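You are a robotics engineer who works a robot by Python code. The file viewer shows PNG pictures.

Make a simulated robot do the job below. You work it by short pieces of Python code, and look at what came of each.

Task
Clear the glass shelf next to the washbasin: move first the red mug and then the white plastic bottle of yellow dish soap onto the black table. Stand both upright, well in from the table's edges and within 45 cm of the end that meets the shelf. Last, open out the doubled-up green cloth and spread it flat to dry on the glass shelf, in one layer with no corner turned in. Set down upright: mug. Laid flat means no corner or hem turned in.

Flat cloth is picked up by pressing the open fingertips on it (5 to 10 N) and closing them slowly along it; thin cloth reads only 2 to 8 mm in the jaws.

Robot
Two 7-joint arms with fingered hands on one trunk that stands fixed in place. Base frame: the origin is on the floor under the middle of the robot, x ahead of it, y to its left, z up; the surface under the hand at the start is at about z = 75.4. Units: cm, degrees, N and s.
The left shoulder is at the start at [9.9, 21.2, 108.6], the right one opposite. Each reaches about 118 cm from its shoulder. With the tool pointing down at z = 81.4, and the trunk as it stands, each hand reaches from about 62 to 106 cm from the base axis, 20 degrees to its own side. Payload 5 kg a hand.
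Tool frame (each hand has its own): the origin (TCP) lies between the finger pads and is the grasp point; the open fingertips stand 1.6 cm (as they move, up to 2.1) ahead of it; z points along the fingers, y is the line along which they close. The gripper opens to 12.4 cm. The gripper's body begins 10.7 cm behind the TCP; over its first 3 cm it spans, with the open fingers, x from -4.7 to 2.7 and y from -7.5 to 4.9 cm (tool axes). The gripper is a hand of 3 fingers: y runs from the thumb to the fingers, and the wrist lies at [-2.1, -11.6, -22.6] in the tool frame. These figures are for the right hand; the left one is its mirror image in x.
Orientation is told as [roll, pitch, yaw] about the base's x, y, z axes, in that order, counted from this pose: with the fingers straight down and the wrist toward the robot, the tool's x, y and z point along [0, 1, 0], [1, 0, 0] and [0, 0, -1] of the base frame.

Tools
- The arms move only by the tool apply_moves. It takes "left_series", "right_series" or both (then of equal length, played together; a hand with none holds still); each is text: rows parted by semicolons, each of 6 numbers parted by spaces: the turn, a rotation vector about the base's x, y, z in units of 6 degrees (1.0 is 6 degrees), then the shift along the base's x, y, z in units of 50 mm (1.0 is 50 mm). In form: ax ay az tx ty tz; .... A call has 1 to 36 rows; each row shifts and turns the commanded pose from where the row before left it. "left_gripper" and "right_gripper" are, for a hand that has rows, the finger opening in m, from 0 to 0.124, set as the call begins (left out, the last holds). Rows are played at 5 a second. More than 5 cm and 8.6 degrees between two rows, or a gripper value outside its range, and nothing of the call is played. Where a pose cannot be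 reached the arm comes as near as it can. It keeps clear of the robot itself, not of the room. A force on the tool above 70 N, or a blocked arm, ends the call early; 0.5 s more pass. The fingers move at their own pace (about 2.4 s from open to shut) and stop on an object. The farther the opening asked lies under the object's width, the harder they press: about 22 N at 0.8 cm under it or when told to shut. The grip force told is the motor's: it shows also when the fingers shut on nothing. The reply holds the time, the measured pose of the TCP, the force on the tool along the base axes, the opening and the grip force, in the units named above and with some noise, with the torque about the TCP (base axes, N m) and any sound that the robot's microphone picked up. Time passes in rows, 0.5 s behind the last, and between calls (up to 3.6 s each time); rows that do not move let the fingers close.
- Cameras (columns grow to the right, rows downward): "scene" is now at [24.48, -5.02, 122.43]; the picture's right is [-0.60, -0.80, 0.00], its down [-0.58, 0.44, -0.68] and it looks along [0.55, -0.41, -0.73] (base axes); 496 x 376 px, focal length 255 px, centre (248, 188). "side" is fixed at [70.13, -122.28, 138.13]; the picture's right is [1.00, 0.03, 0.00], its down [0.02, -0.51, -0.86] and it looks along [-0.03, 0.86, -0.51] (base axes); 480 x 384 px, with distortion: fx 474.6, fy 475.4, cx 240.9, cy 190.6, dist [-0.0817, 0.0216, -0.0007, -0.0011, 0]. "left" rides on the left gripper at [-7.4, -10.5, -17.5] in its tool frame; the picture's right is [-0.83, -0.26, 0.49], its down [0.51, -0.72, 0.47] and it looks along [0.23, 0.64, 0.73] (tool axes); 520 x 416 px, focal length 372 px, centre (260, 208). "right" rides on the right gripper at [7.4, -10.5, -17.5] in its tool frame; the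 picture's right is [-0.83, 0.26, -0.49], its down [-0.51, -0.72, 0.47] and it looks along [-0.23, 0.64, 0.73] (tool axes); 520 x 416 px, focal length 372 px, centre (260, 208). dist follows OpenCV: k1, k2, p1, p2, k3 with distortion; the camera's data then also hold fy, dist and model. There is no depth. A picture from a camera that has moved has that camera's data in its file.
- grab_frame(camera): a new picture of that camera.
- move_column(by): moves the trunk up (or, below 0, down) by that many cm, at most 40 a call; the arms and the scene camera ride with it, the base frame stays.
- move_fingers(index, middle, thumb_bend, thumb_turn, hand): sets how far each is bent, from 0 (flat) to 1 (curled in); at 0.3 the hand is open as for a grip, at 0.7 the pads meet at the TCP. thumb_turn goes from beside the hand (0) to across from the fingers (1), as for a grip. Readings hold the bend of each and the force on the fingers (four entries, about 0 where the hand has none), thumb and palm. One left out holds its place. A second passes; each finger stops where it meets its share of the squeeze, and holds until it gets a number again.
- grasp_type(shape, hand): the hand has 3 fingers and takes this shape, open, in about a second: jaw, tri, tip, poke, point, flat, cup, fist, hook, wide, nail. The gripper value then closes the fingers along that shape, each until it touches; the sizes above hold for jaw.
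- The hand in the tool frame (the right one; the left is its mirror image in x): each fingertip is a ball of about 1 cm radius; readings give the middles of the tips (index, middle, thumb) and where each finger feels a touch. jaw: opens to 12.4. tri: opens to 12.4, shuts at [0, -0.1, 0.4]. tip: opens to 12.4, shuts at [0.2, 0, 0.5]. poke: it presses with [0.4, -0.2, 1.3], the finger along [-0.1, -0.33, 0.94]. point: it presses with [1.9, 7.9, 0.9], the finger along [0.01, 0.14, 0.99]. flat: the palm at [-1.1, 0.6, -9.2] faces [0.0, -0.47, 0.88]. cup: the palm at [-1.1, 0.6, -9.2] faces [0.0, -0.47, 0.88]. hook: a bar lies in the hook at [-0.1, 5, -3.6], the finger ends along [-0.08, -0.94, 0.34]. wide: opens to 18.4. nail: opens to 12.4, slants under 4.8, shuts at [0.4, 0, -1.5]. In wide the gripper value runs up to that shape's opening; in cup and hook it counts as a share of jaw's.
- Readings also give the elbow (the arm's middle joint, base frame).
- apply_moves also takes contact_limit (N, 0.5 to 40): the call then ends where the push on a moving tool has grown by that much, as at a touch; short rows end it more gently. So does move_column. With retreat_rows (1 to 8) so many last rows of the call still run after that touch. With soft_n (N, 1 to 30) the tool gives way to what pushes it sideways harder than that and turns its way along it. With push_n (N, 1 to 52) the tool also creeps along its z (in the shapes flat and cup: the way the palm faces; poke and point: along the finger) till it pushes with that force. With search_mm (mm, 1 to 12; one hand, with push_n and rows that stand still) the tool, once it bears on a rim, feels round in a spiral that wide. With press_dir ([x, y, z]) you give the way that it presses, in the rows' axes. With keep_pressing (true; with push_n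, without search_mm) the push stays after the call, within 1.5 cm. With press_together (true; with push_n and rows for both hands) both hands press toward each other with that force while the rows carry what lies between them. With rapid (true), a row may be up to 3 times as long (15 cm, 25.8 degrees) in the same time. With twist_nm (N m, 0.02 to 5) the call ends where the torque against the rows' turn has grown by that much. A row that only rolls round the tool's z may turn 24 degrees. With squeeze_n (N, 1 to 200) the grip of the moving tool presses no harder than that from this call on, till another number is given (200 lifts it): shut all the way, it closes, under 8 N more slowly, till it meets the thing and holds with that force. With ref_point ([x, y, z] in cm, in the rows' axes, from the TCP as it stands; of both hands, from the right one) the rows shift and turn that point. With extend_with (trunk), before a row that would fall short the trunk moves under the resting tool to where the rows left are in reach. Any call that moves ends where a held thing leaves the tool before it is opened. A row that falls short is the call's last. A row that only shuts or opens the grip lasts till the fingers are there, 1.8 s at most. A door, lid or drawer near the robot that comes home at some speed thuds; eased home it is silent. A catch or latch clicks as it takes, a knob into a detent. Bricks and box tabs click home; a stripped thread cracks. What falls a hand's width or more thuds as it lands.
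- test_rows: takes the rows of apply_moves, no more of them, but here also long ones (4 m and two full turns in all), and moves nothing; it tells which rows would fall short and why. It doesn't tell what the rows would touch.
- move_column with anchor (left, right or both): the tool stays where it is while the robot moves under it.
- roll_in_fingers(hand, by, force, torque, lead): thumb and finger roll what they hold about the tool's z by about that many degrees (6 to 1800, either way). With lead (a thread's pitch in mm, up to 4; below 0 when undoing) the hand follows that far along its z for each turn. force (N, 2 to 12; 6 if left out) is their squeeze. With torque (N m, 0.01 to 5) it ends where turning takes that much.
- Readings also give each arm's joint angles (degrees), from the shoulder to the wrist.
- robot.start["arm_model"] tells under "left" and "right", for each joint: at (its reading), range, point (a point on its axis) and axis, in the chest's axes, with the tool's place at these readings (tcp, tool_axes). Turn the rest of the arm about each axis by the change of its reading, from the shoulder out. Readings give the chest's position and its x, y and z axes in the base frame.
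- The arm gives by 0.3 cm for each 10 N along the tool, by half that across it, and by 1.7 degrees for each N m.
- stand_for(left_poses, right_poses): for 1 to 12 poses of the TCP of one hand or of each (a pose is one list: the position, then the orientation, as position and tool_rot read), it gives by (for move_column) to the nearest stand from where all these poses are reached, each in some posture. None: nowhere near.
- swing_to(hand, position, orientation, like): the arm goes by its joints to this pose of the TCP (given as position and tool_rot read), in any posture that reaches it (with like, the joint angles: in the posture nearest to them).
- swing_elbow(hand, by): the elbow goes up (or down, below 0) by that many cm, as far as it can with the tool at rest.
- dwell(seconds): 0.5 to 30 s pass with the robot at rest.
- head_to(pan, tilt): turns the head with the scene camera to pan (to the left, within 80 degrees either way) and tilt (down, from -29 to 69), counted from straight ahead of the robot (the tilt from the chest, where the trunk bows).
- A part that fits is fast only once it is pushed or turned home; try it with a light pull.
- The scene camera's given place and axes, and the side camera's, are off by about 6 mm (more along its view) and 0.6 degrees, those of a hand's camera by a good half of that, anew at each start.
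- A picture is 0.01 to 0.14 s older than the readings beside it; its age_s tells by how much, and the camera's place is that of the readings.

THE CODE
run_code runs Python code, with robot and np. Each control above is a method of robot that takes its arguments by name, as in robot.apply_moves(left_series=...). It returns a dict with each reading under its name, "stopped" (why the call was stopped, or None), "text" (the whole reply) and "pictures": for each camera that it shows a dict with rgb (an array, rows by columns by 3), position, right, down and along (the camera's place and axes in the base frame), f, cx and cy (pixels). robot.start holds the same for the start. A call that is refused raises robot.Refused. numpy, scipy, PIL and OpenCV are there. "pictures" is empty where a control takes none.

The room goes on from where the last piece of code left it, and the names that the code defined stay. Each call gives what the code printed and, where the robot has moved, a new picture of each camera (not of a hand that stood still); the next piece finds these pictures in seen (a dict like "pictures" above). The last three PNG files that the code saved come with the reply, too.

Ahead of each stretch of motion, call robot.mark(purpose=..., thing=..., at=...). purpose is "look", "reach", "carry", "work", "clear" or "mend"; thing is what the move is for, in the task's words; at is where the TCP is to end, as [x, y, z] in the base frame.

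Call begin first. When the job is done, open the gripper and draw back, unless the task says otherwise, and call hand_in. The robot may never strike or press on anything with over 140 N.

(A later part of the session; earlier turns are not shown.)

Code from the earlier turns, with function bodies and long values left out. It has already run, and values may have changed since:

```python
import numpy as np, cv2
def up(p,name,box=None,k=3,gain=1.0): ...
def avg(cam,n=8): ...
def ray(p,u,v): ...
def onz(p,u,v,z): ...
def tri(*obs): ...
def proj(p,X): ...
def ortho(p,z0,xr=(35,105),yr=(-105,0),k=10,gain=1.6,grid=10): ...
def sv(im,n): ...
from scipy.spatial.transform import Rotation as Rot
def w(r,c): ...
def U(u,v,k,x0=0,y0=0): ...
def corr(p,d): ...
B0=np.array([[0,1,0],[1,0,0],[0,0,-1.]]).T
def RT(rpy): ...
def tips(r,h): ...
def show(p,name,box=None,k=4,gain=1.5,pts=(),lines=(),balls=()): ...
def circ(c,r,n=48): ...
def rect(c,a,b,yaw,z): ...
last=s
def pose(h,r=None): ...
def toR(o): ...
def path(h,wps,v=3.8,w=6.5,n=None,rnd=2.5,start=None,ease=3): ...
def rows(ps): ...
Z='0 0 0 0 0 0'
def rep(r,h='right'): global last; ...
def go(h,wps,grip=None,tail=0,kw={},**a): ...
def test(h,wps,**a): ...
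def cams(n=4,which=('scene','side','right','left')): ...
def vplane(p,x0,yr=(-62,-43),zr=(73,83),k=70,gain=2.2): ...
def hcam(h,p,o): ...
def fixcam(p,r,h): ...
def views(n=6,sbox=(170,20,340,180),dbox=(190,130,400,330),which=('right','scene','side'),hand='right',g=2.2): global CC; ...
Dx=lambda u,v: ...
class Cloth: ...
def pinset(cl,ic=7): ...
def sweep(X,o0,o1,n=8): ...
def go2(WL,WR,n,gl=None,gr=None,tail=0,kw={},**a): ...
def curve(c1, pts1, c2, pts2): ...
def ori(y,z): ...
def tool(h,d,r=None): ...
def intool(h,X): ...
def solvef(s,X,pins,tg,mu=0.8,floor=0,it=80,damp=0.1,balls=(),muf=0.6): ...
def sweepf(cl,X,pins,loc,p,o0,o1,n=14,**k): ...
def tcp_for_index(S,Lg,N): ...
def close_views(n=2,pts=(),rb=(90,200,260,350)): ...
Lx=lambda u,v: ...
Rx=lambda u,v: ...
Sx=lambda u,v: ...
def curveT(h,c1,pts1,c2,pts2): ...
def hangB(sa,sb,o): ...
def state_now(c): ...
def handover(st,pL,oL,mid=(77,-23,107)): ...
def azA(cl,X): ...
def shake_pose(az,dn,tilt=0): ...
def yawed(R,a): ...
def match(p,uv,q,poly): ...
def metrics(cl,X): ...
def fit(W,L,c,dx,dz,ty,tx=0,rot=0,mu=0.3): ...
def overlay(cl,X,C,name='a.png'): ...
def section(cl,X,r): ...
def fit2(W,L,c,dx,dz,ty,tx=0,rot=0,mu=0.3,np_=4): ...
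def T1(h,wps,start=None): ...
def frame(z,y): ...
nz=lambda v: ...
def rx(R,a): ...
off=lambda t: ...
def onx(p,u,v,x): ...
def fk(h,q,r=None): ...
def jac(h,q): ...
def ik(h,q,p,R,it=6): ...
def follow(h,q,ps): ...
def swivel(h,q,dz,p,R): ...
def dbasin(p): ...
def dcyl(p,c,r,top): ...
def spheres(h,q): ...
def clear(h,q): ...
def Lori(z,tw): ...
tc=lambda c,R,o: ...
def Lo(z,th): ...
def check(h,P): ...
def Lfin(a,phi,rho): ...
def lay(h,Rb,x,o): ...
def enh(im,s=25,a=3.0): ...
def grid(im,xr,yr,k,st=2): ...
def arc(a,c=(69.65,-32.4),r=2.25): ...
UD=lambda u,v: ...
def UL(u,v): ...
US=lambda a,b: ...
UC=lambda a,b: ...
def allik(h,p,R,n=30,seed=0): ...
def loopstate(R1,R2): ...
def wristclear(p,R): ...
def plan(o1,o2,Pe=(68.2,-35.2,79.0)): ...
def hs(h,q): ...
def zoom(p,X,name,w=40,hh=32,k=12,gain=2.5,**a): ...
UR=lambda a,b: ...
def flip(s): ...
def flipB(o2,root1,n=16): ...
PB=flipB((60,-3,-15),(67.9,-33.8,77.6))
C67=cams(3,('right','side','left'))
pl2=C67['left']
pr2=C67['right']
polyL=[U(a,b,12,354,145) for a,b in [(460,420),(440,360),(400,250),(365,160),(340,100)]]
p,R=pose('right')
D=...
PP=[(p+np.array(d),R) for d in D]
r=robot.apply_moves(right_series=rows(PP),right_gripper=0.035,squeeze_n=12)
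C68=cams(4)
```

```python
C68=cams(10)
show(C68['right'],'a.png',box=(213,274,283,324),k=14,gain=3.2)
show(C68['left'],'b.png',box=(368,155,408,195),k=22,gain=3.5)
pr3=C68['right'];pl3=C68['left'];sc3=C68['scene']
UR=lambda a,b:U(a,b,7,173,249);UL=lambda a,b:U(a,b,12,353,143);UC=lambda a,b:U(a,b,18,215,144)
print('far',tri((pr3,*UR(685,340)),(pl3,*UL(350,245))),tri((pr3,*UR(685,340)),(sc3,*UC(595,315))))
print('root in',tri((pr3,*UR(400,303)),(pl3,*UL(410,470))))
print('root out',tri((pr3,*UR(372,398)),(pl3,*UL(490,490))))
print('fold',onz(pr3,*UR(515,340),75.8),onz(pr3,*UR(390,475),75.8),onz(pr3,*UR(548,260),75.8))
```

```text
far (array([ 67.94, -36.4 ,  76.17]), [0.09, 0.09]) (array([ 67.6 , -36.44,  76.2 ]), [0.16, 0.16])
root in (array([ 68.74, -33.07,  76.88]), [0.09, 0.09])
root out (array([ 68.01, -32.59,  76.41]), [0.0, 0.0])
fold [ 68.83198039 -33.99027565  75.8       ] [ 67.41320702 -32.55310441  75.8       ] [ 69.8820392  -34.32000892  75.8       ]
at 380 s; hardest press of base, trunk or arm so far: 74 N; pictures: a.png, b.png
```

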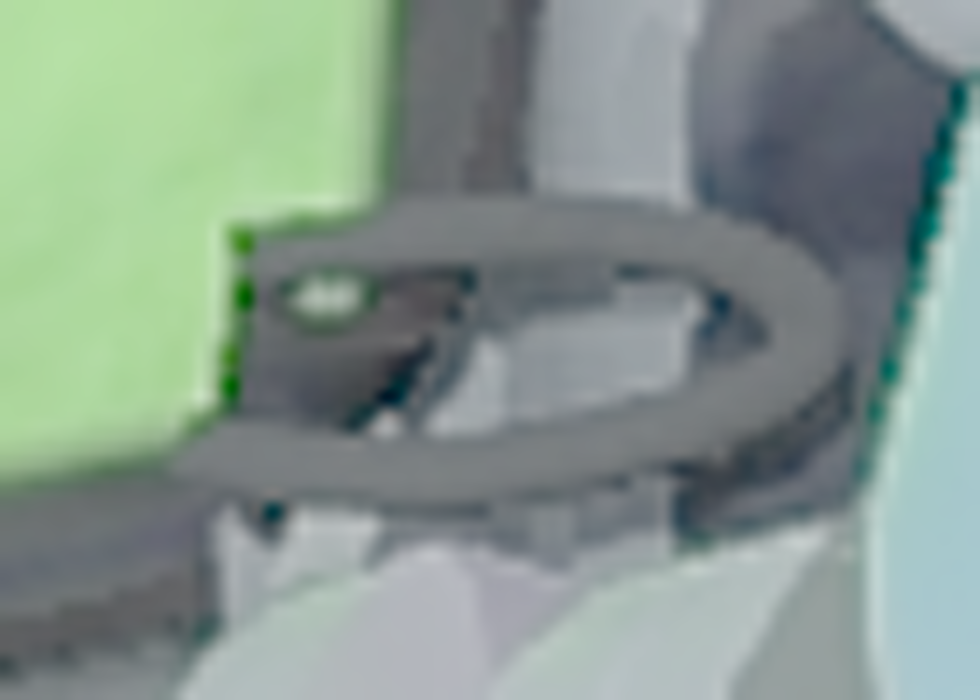

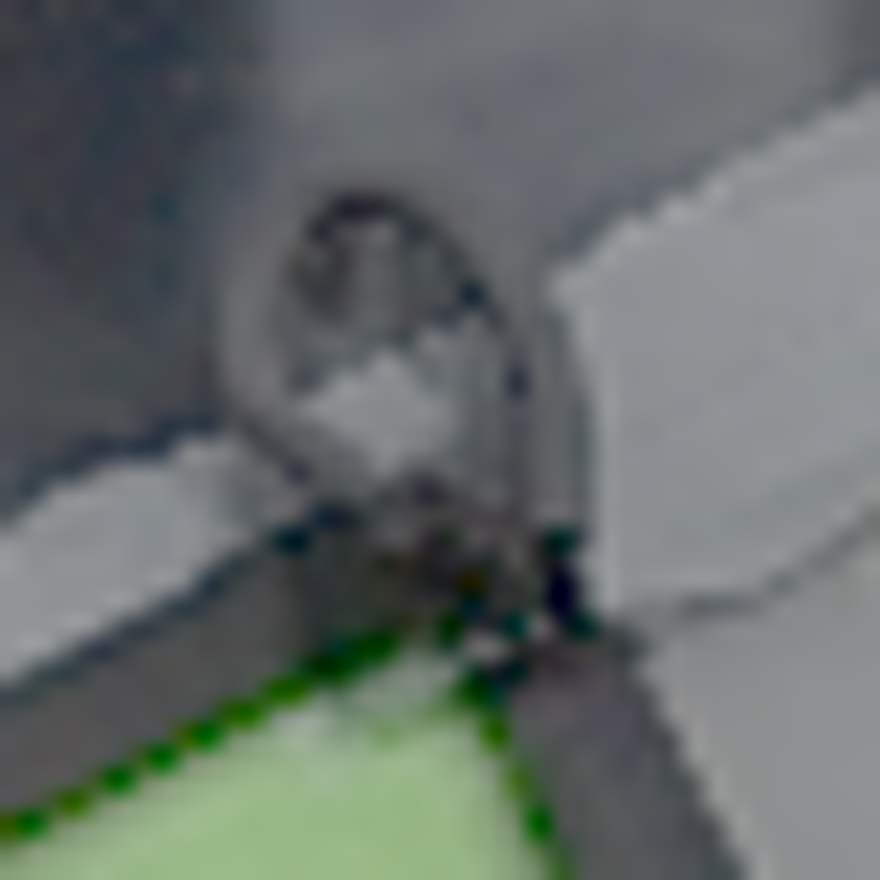

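```python
im=ortho(C68['side'],75.7,xr=(60,102),yr=(-40,-4),k=22,gain=2.0,grid=2);sv(im,'a.png')
im=ortho(C68['left'],75.7,xr=(60,102),yr=(-40,-4),k=22,gain=2.5,grid=2);sv(im,'b.png')
im=ortho(C68['scene'],75.7,xr=(60,102),yr=(-40,-4),k=22,gain=2.2,grid=2);sv(im,'c.png')
```

```text
at 380 s; hardest press of base, trunk or arm so far: 74 N; pictures: a.png, b.png, c.png
```

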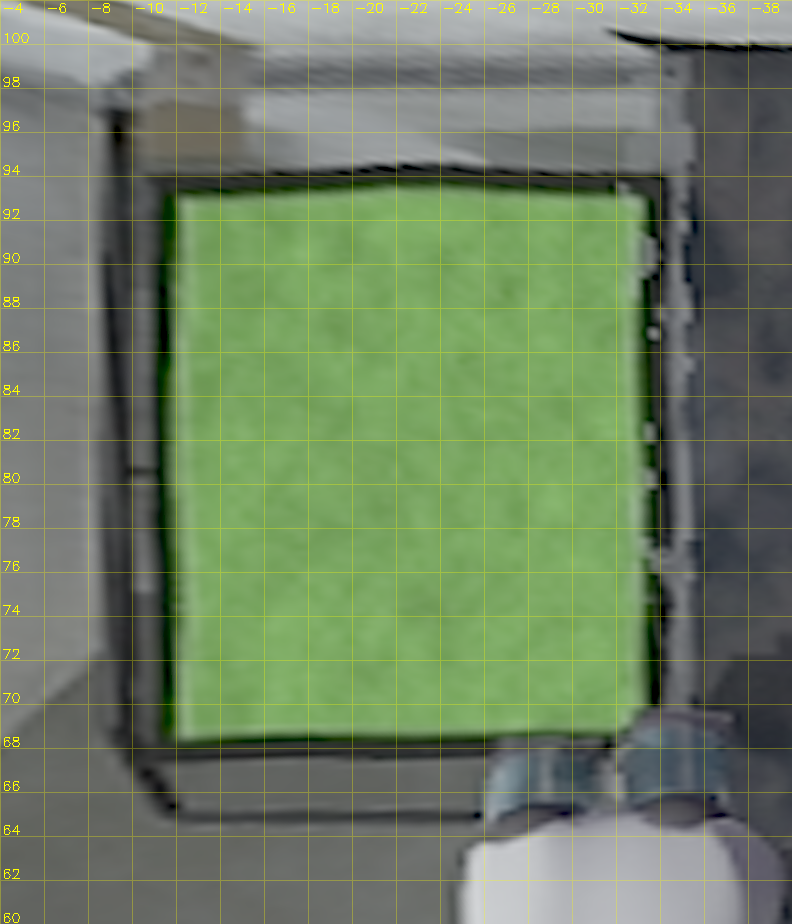

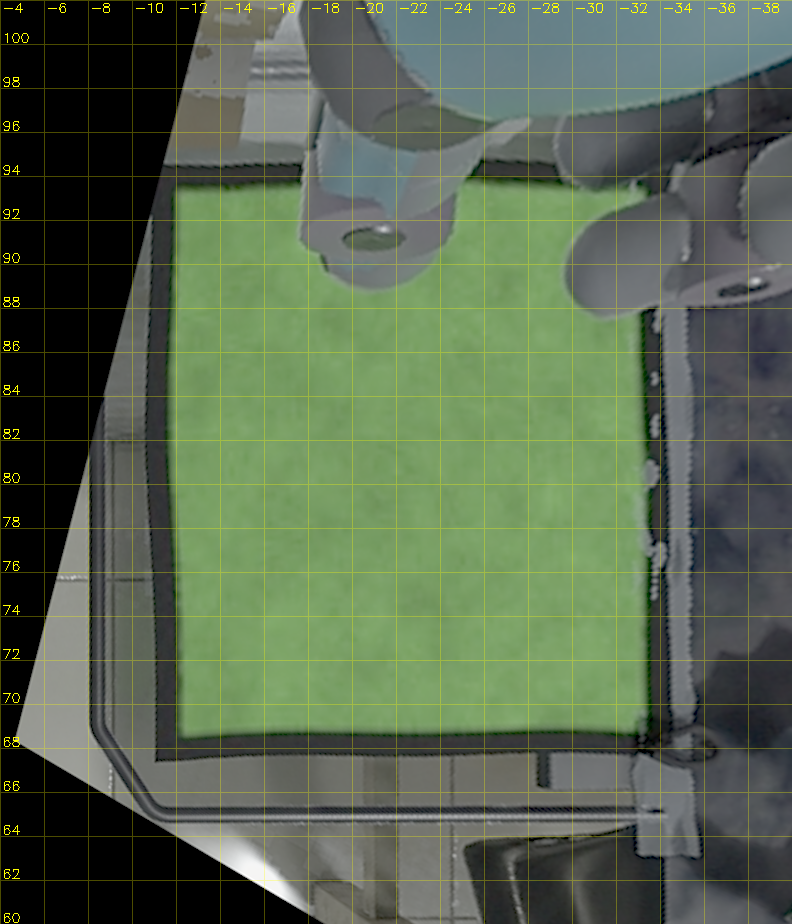

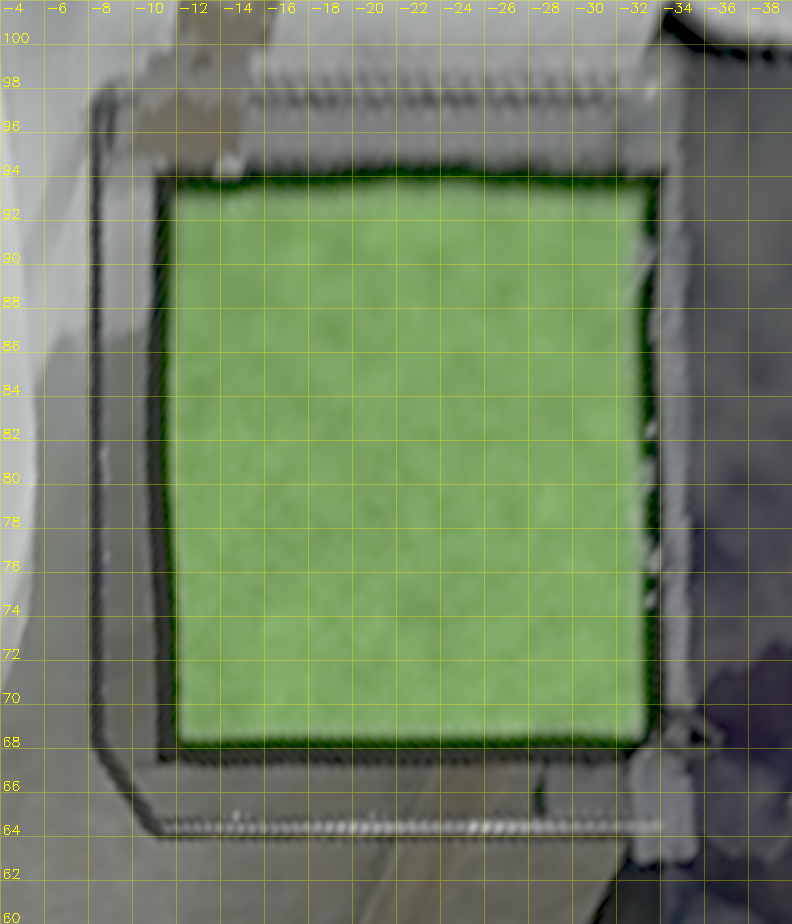

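```python
Rl=toR((0,0,-68));tp=np.array([90.4,-15.2,77.2])
W=[(tp+[-0.5,0,6],Rl),(tp+[0,0,1.2],Rl)]
PW=path('left',W);check('left',PW+[(tp+[1.8,1.0,0],Rl)]);print(len(PW),T1('left',W+[(tp+[1.8,1,0],Rl)]))
print((tp+np.array(last['left_fingertips'])@(Rl.as_matrix()@B0).T).round(2))
print([ (p.round(0).tolist(),r_) for p,r_ in spheres('left',follow('left',last['left_joint angles'],PW)[-1])])
```

```text
left [ 9.6  5.8  2.7 50.1 54.4 61.2  9.2] [[57.0, 30.0, 112.0], [57.0, 30.0, 108.0], [57.0, 28.0, 102.0], [57.0, 27.0, 99.0]] [114.  11. -78.  59.  88. -80. -26.] [131.  15. -71.  75. 101. -58. -20.]
12 ok
[[ 90.48 -17.46  76.63]
 [ 92.67 -16.61  76.68]
 [ 89.49 -13.05  76.9 ]]
[([29.0, 24.0, 104.0], 6.5), ([38.0, 25.0, 103.0], 6.5), ([47.0, 26.0, 101.0], 6.5), ([57.0, 28.0, 99.0], 7.5), ([63.0, 21.0, 100.0], 5.5), ([69.0, 15.0, 100.0], 6), ([74.0, 10.0, 100.0], 8), ([79.0, 6.0, 100.0], 8), ([83.0, 1.0, 101.0], 5), ([88.0, -4.0, 101.0], 6.5), ([89.0, -7.0, 97.0], 4.5), ([80.0, -8.0, 96.0], 2.2), ([91.0, -14.0, 90.0], 4.5)]
at 380 s; hardest press of base, trunk or arm so far: 74 N; pictures: scene, side
```

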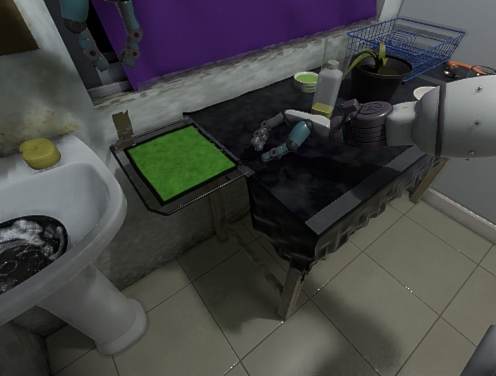

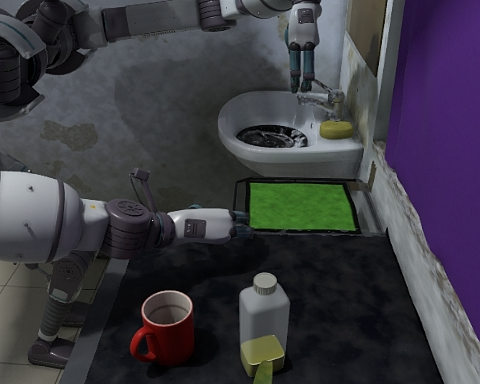

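```python
Rl=Rot.from_euler('y',-10,degrees=True)*toR((0,0,-68));tp=np.array([90.0,-15.2,77.3])
W=[(tp+[-1.0,0,7],Rl),(tp+[0,0,1.2],Rl)]
PW=path('left',W);check('left',PW+[(tp+[1.8,1.0,0],Rl)]);t_=T1('left',W+[(tp+[1.8,1,0],Rl)]);print(t_)
assert t_=='ok'
robot.mark(purpose='reach',thing='green cloth',at=tp.round(1).tolist())
r=go('left',W)
if not r['stopped']:
    r=robot.apply_moves(left_series='; '.join(['0 0 0 0 0 -0.05']*7),contact_limit=2.0);rep(r,'left')
print(tips(last,'left').round(2))
```

```text
left [ 7.7  5.8  5.2 49.8 53.1 60.6  9.2] [[57.0, 30.0, 112.0], [57.0, 31.0, 108.0], [56.0, 32.0, 101.0], [56.0, 30.0, 98.0]] [114.  14. -80.  70.  78. -80. -23.] [131.  17. -71.  77. 101. -51. -14.]
ok
t 382.6 stopped None {'position': [89.9, -15.14, 78.7], 'tool_rot': [9.0, -3.5, -68.2], 'force': [0.5, -0.5, 0.6], 'torque': [0.0, 0.01, 0.01], 'grip_width': 2.43, 'finger_force': 0.0, 'finger forces': [0.0, 0.0, 0.0, 0.0, 0.0, 0.1], 'joint angles': [114.0, 15.7, -80.1, 72.7, 78.3, -51.3, -15.8], 'elbow': [55.82, 30.68, 99.34]}
t 384.4 stopped stopped in row 6 (left hand): the force on the tool changed by as much as was asked; the commanded pose now lies on the row's line, as far along as the tool got {'position': [89.91, -15.32, 77.31], 'tool_rot': [9.0, -3.5, -68.2], 'force': [0.5, 0.0, 0.3], 'torque': [0.0, -0.02, 0.0], 'grip_width': 2.46, 'finger_force': 0.1, 'finger forces': [0.1, 0.1, 0.0, 0.0, 0.0, 0.1], 'joint angles': [113.1, 15.6, -80.2, 72.3, 77.6, -50.7, -16.1], 'elbow': [55.68, 30.54, 98.52]}
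[[ 90.09 -17.58  76.76]
 [ 92.24 -16.73  77.18]
 [ 89.06 -13.18  76.87]]
at 384 s; hardest press of base, trunk or arm so far: 74 N; pictures: scene, left, side
```

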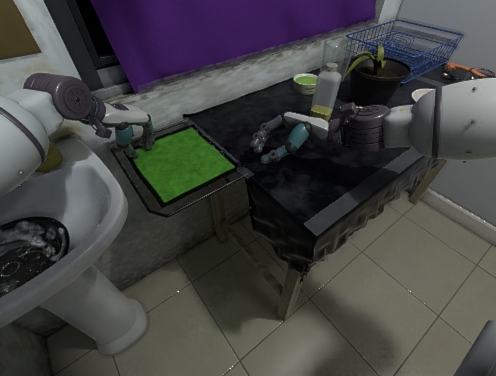

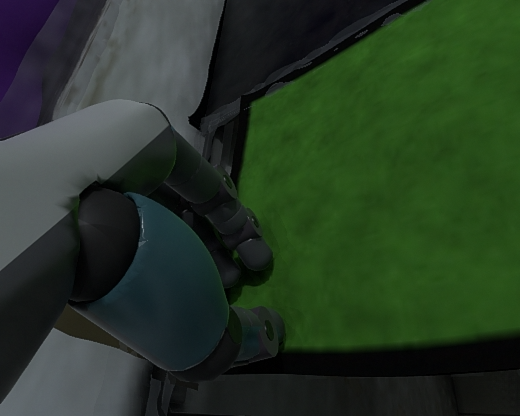

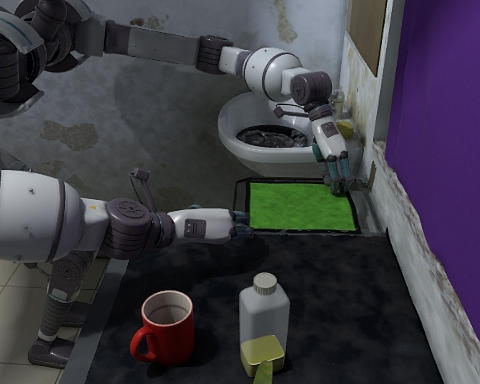

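```python
p,R=pose('left')
robot.mark(purpose='work',thing='green cloth',at=(p+[1.8,1.05,0]).round(1).tolist())
ser=Z+'; '+rows(path('left',[(p+[1.8,1.05,0],None)],n=6,ease=2))
r=robot.apply_moves(left_series=ser,push_n=2,press_dir=[0,0,-1]);rep(r,'left');print(tips(last,'left').round(2))
C69=cams(6)
zoom(C69['right'],(68.5,-33.5,76),'a.png',w=45,hh=35,k=11,gain=3)
im=ortho(C69['scene'],75.7,xr=(60,102),yr=(-40,-4),k=22,gain=2.2,grid=2);sv(im,'c.png')
```

```text
t 386.3 stopped None {'position': [91.72, -14.36, 77.11], 'tool_rot': [9.0, -3.5, -68.2], 'force': [-0.3, -1.3, 0.3], 'torque': [0.02, -0.03, 0.02], 'grip_width': 2.53, 'finger_force': 0.0, 'finger forces': [0.0, 0.0, 0.1, 0.0, 0.0, 0.1], 'joint angles': [112.9, 15.0, -79.1, 69.0, 79.4, -51.0, -19.9], 'elbow': [55.99, 30.15, 98.21]}
[[ 91.9  -16.62  76.56]
 [ 94.05 -15.77  76.98]
 [ 90.91 -12.17  76.65]]
a.png (194, 265, 284, 335) 11
at 386 s; hardest press of base, trunk or arm so far: 74 N; pictures: scene, left, side, a.png, c.png
```

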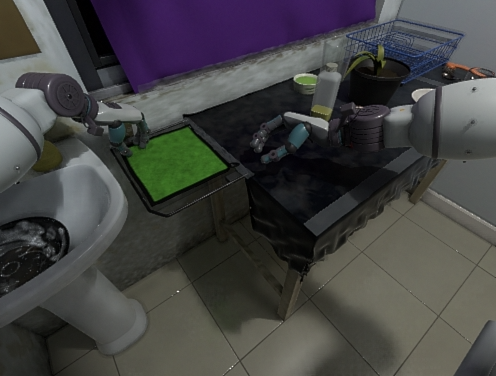

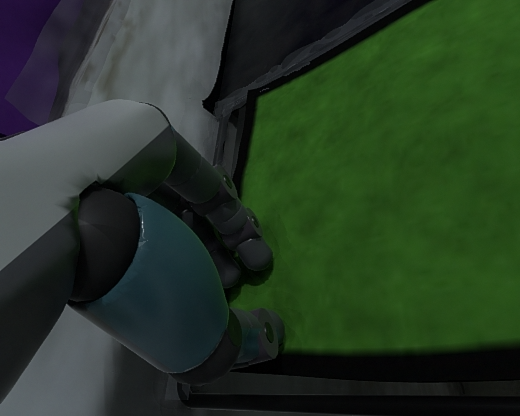

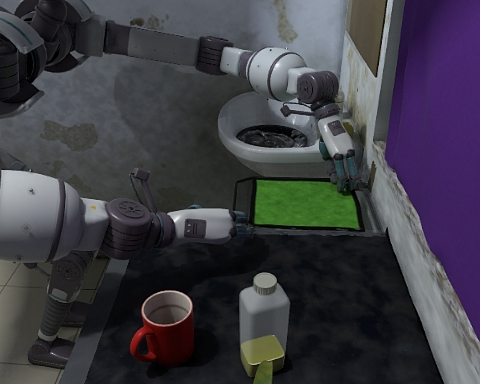

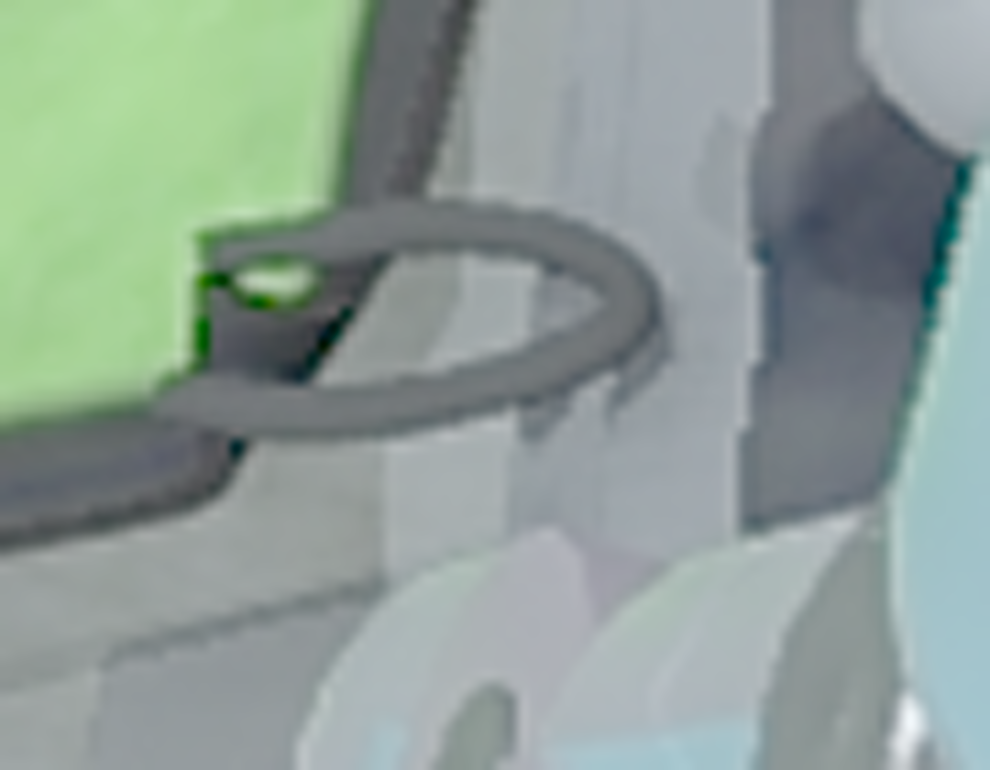

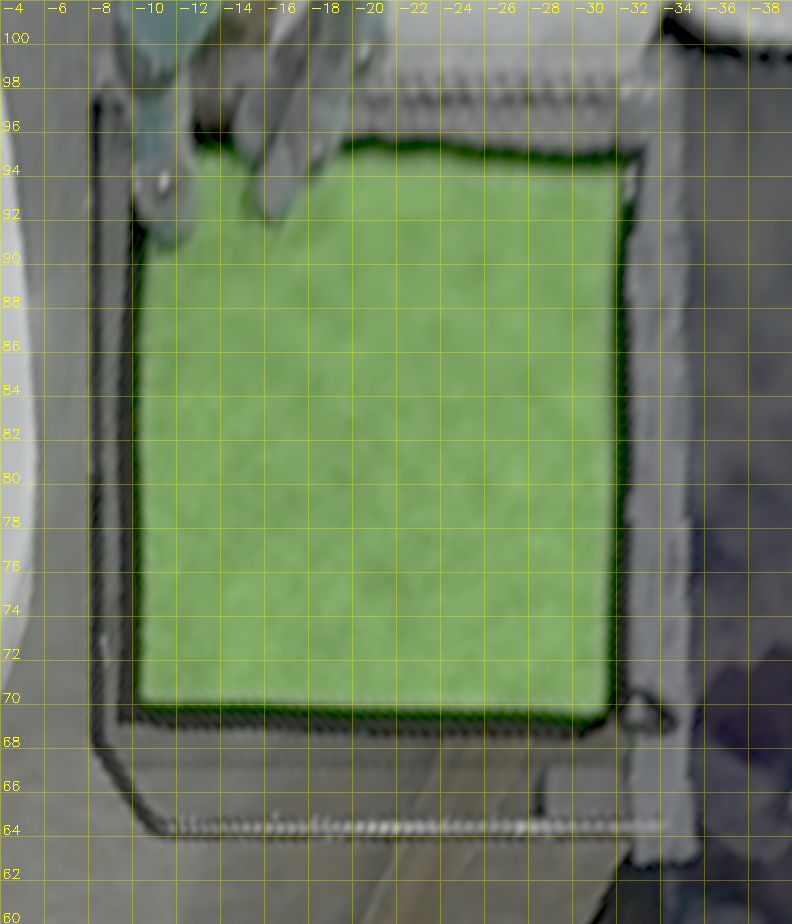

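```python
names=[k for k,v_ in globals().items() if isinstance(v_,dict) and (('rgb' in v_) or any(isinstance(x,dict) and 'rgb' in x for x in v_.values()))]
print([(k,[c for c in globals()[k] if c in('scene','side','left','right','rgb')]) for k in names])
P0=robot.start['pictures'];print(P0.keys())
sv(ortho(P0['side'],75.9,xr=(60,102),yr=(-40,-4),k=22,gain=2.2,grid=2),'a.png')
sv(ortho(P0['scene'],75.9,xr=(60,102),yr=(-40,-4),k=22,gain=2.2,grid=2),'b.png')
```

```text
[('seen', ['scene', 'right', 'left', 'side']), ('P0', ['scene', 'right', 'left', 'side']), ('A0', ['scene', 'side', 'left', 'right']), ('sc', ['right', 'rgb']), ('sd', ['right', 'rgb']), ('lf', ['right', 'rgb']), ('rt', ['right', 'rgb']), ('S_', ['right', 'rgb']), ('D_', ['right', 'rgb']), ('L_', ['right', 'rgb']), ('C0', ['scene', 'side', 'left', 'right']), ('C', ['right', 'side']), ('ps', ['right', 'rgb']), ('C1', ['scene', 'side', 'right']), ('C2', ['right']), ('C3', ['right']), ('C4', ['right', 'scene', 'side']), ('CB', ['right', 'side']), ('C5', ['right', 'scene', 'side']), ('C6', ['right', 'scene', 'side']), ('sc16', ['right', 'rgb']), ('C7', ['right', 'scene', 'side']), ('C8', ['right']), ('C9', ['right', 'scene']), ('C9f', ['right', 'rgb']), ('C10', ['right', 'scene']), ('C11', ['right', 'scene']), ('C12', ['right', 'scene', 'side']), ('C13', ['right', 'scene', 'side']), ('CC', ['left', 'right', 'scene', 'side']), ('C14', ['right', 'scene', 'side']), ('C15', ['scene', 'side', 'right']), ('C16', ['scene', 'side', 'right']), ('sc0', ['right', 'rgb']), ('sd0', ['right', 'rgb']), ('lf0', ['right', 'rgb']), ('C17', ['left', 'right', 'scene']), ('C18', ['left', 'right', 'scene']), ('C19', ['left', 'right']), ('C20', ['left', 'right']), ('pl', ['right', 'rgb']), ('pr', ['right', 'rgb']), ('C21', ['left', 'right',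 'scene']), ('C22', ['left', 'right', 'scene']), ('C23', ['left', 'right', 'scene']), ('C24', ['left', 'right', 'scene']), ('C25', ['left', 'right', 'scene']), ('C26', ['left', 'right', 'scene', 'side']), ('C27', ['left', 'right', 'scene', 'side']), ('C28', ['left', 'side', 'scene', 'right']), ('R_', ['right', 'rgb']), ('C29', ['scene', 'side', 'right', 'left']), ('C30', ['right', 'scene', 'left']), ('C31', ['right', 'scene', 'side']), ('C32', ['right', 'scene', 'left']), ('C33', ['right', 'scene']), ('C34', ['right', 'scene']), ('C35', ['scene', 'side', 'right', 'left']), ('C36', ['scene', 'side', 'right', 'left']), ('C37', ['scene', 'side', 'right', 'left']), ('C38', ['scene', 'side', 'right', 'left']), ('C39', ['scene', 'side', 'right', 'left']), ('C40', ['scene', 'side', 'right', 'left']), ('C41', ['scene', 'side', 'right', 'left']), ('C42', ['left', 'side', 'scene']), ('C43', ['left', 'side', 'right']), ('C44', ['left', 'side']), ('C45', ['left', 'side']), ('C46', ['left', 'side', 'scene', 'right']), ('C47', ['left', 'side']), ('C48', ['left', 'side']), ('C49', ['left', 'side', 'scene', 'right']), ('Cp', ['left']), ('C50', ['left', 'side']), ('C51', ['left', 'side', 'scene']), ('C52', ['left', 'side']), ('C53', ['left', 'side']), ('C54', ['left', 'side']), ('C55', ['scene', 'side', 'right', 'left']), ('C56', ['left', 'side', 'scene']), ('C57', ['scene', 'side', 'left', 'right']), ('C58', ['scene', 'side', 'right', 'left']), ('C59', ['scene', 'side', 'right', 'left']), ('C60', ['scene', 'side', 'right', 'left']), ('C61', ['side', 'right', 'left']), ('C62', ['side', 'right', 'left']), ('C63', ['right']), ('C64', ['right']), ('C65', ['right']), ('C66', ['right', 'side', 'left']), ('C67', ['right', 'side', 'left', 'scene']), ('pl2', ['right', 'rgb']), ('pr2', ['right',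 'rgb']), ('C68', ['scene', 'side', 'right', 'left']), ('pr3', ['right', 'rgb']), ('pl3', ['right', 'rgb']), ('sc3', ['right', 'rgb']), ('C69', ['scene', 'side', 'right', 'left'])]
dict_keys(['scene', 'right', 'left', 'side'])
at 386 s; hardest press of base, trunk or arm so far: 74 N; pictures: a.png, b.png
```

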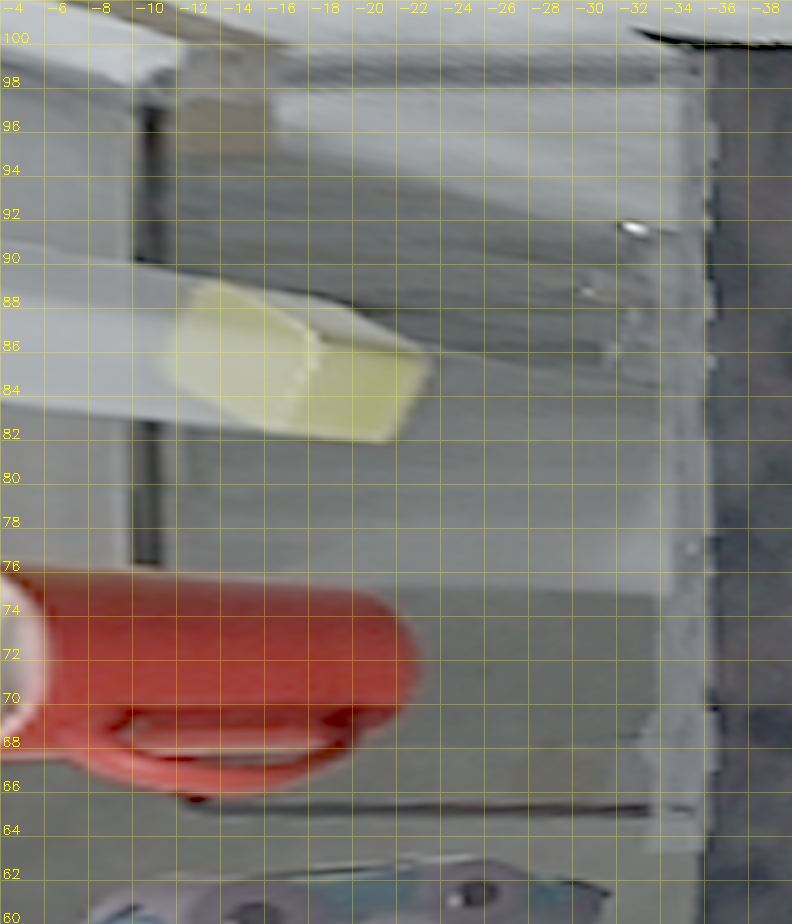

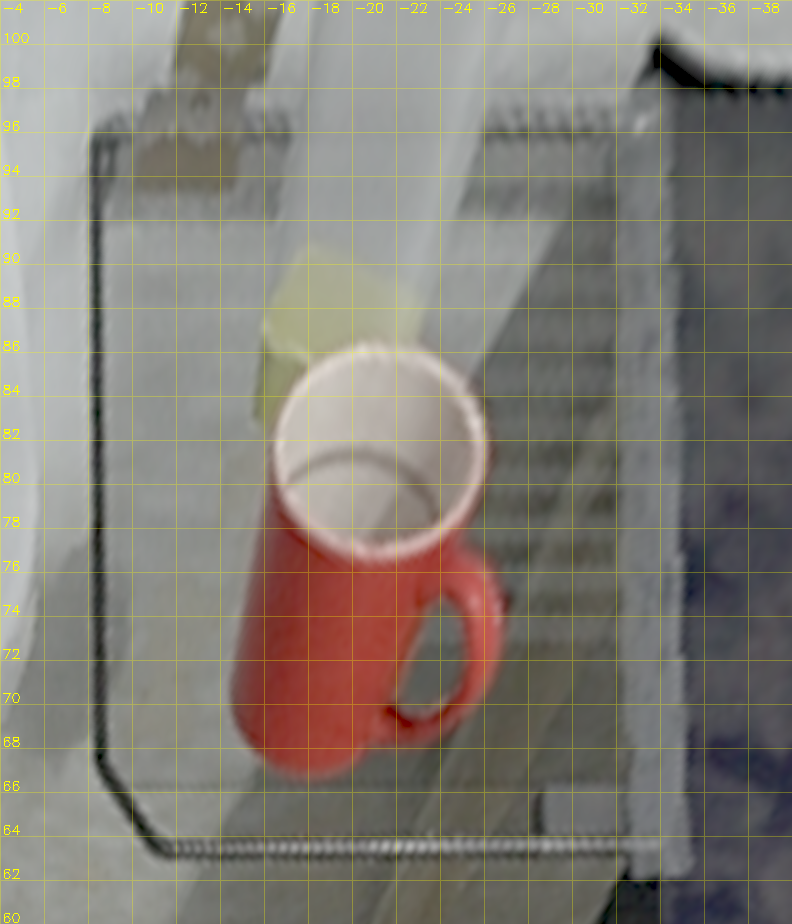

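```python
def sheet(items,name,cols=5,w=312,hh=250,gain=1.8):
    ims=[]
    for n_,c in items:
        im=globals()[n_][c]['rgb'];im=(255*(np.clip(im,0,255)/255.)**(1/gain)).astype(np.uint8);im=cv2.resize(im,(w,hh),interpolation=cv2.INTER_AREA).copy()
        cv2.putText(im,n_+c[0],(4,18),0,0.6,(255,0,0),2);ims.append(im)
    while len(ims)%cols: ims.append(np.zeros_like(ims[0]))
    sv(np.vstack([np.hstack(ims[i:i+cols]) for i in range(0,len(ims),cols)]),name)
it=[(f'C{i}',c) for i in range(15,42) for c in('left','right') if c in globals()[f'C{i}']]
sheet(it[:25],'a.png');sheet(it[25:50],'b.png')
```

```text
at 386 s; hardest press of base, trunk or arm so far: 74 N; pictures: a.png, b.png
```

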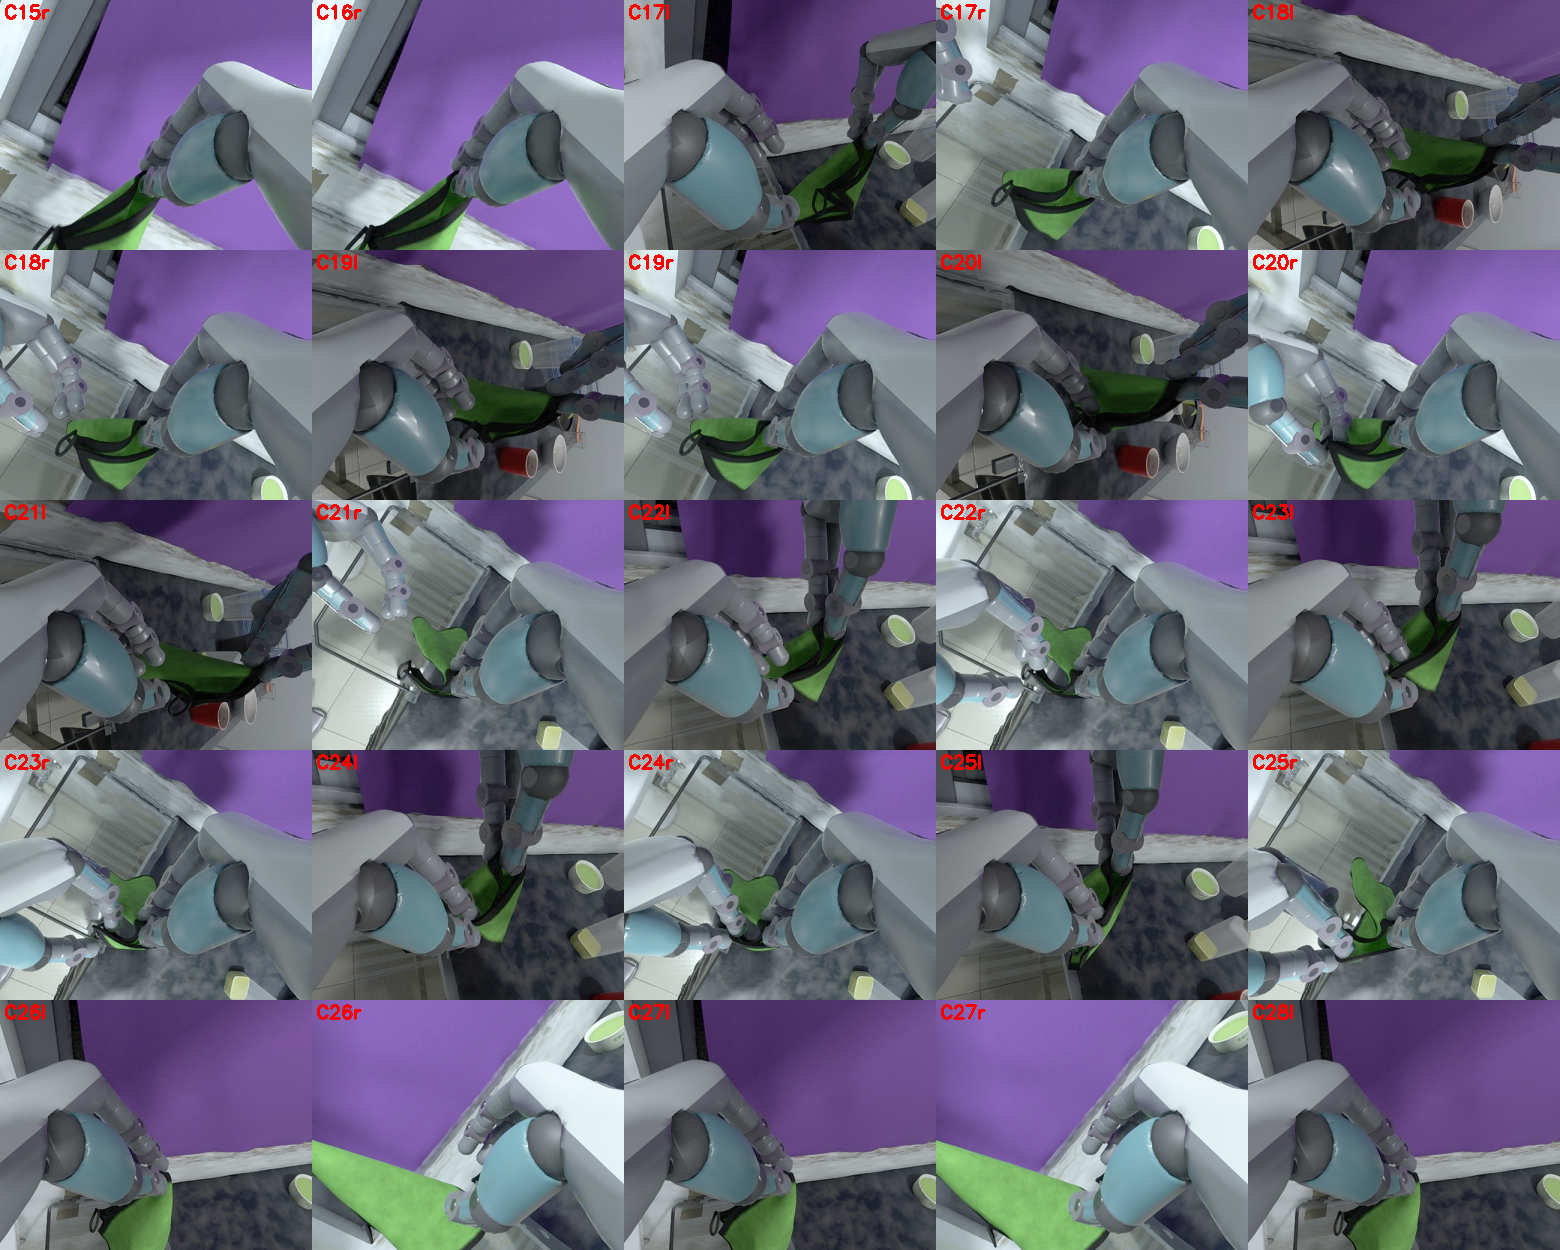

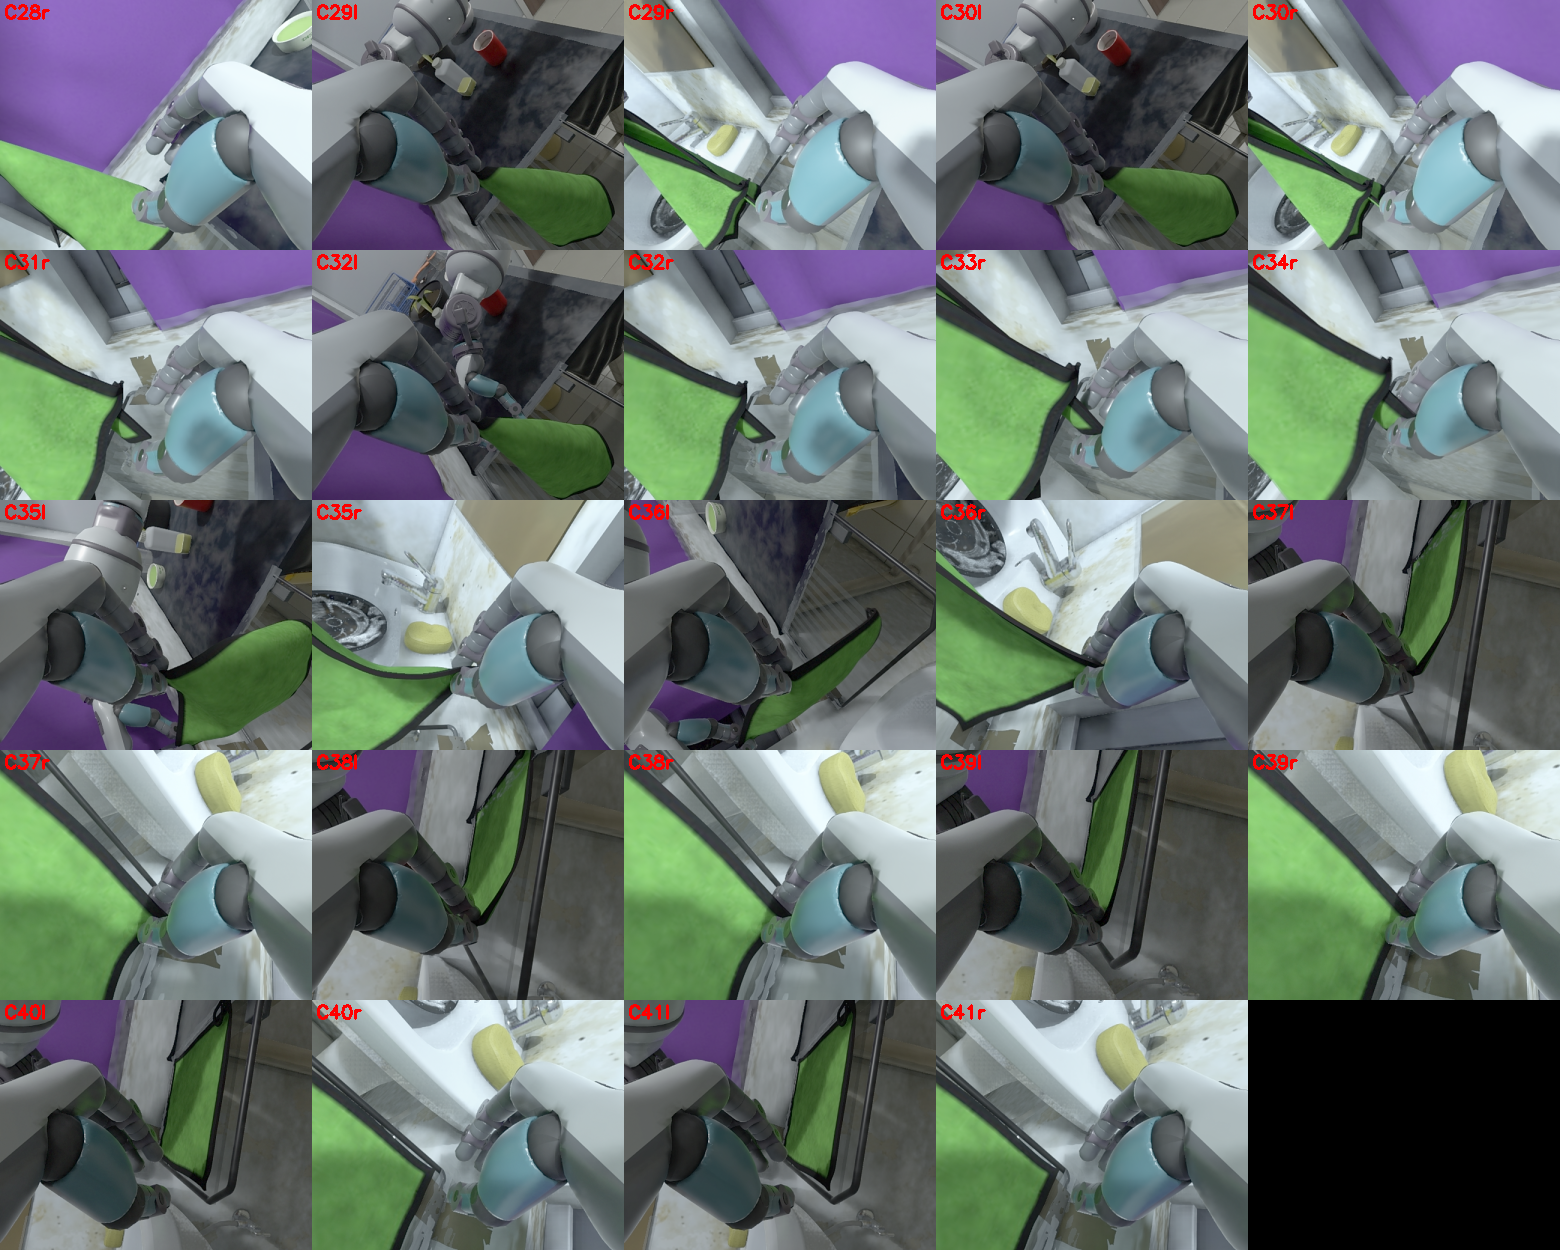

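```python
def crop(n_,c,box,k=5,gain=3):
    im=show(globals()[n_][c],None,box=box,k=k,gain=gain).copy();im=cv2.resize(im,(500,500));cv2.putText(im,n_+c[0],(4,18),0,0.6,(255,0,0),2);return im
a=[crop('C17','right',(70,270,170,370)),crop('C19','right',(65,265,165,365)),crop('C17','left',(285,285,385,385)),crop('C21','left',(250,280,350,380)),crop('C21','right',(120,240,220,340)),crop('C26','left',(120,316,220,416))]
sv(np.vstack([np.hstack(a[:3]),np.hstack(a[3:])]),'a.png')
it=[(f'C{i}',c) for i in range(7,15) for c in('right','scene') if c in globals()[f'C{i}']]
sheet(it,'b.png',cols=4,w=390,hh=312)
```

```text
at 386 s; hardest press of base, trunk or arm so far: 74 N; pictures: a.png, b.png
```

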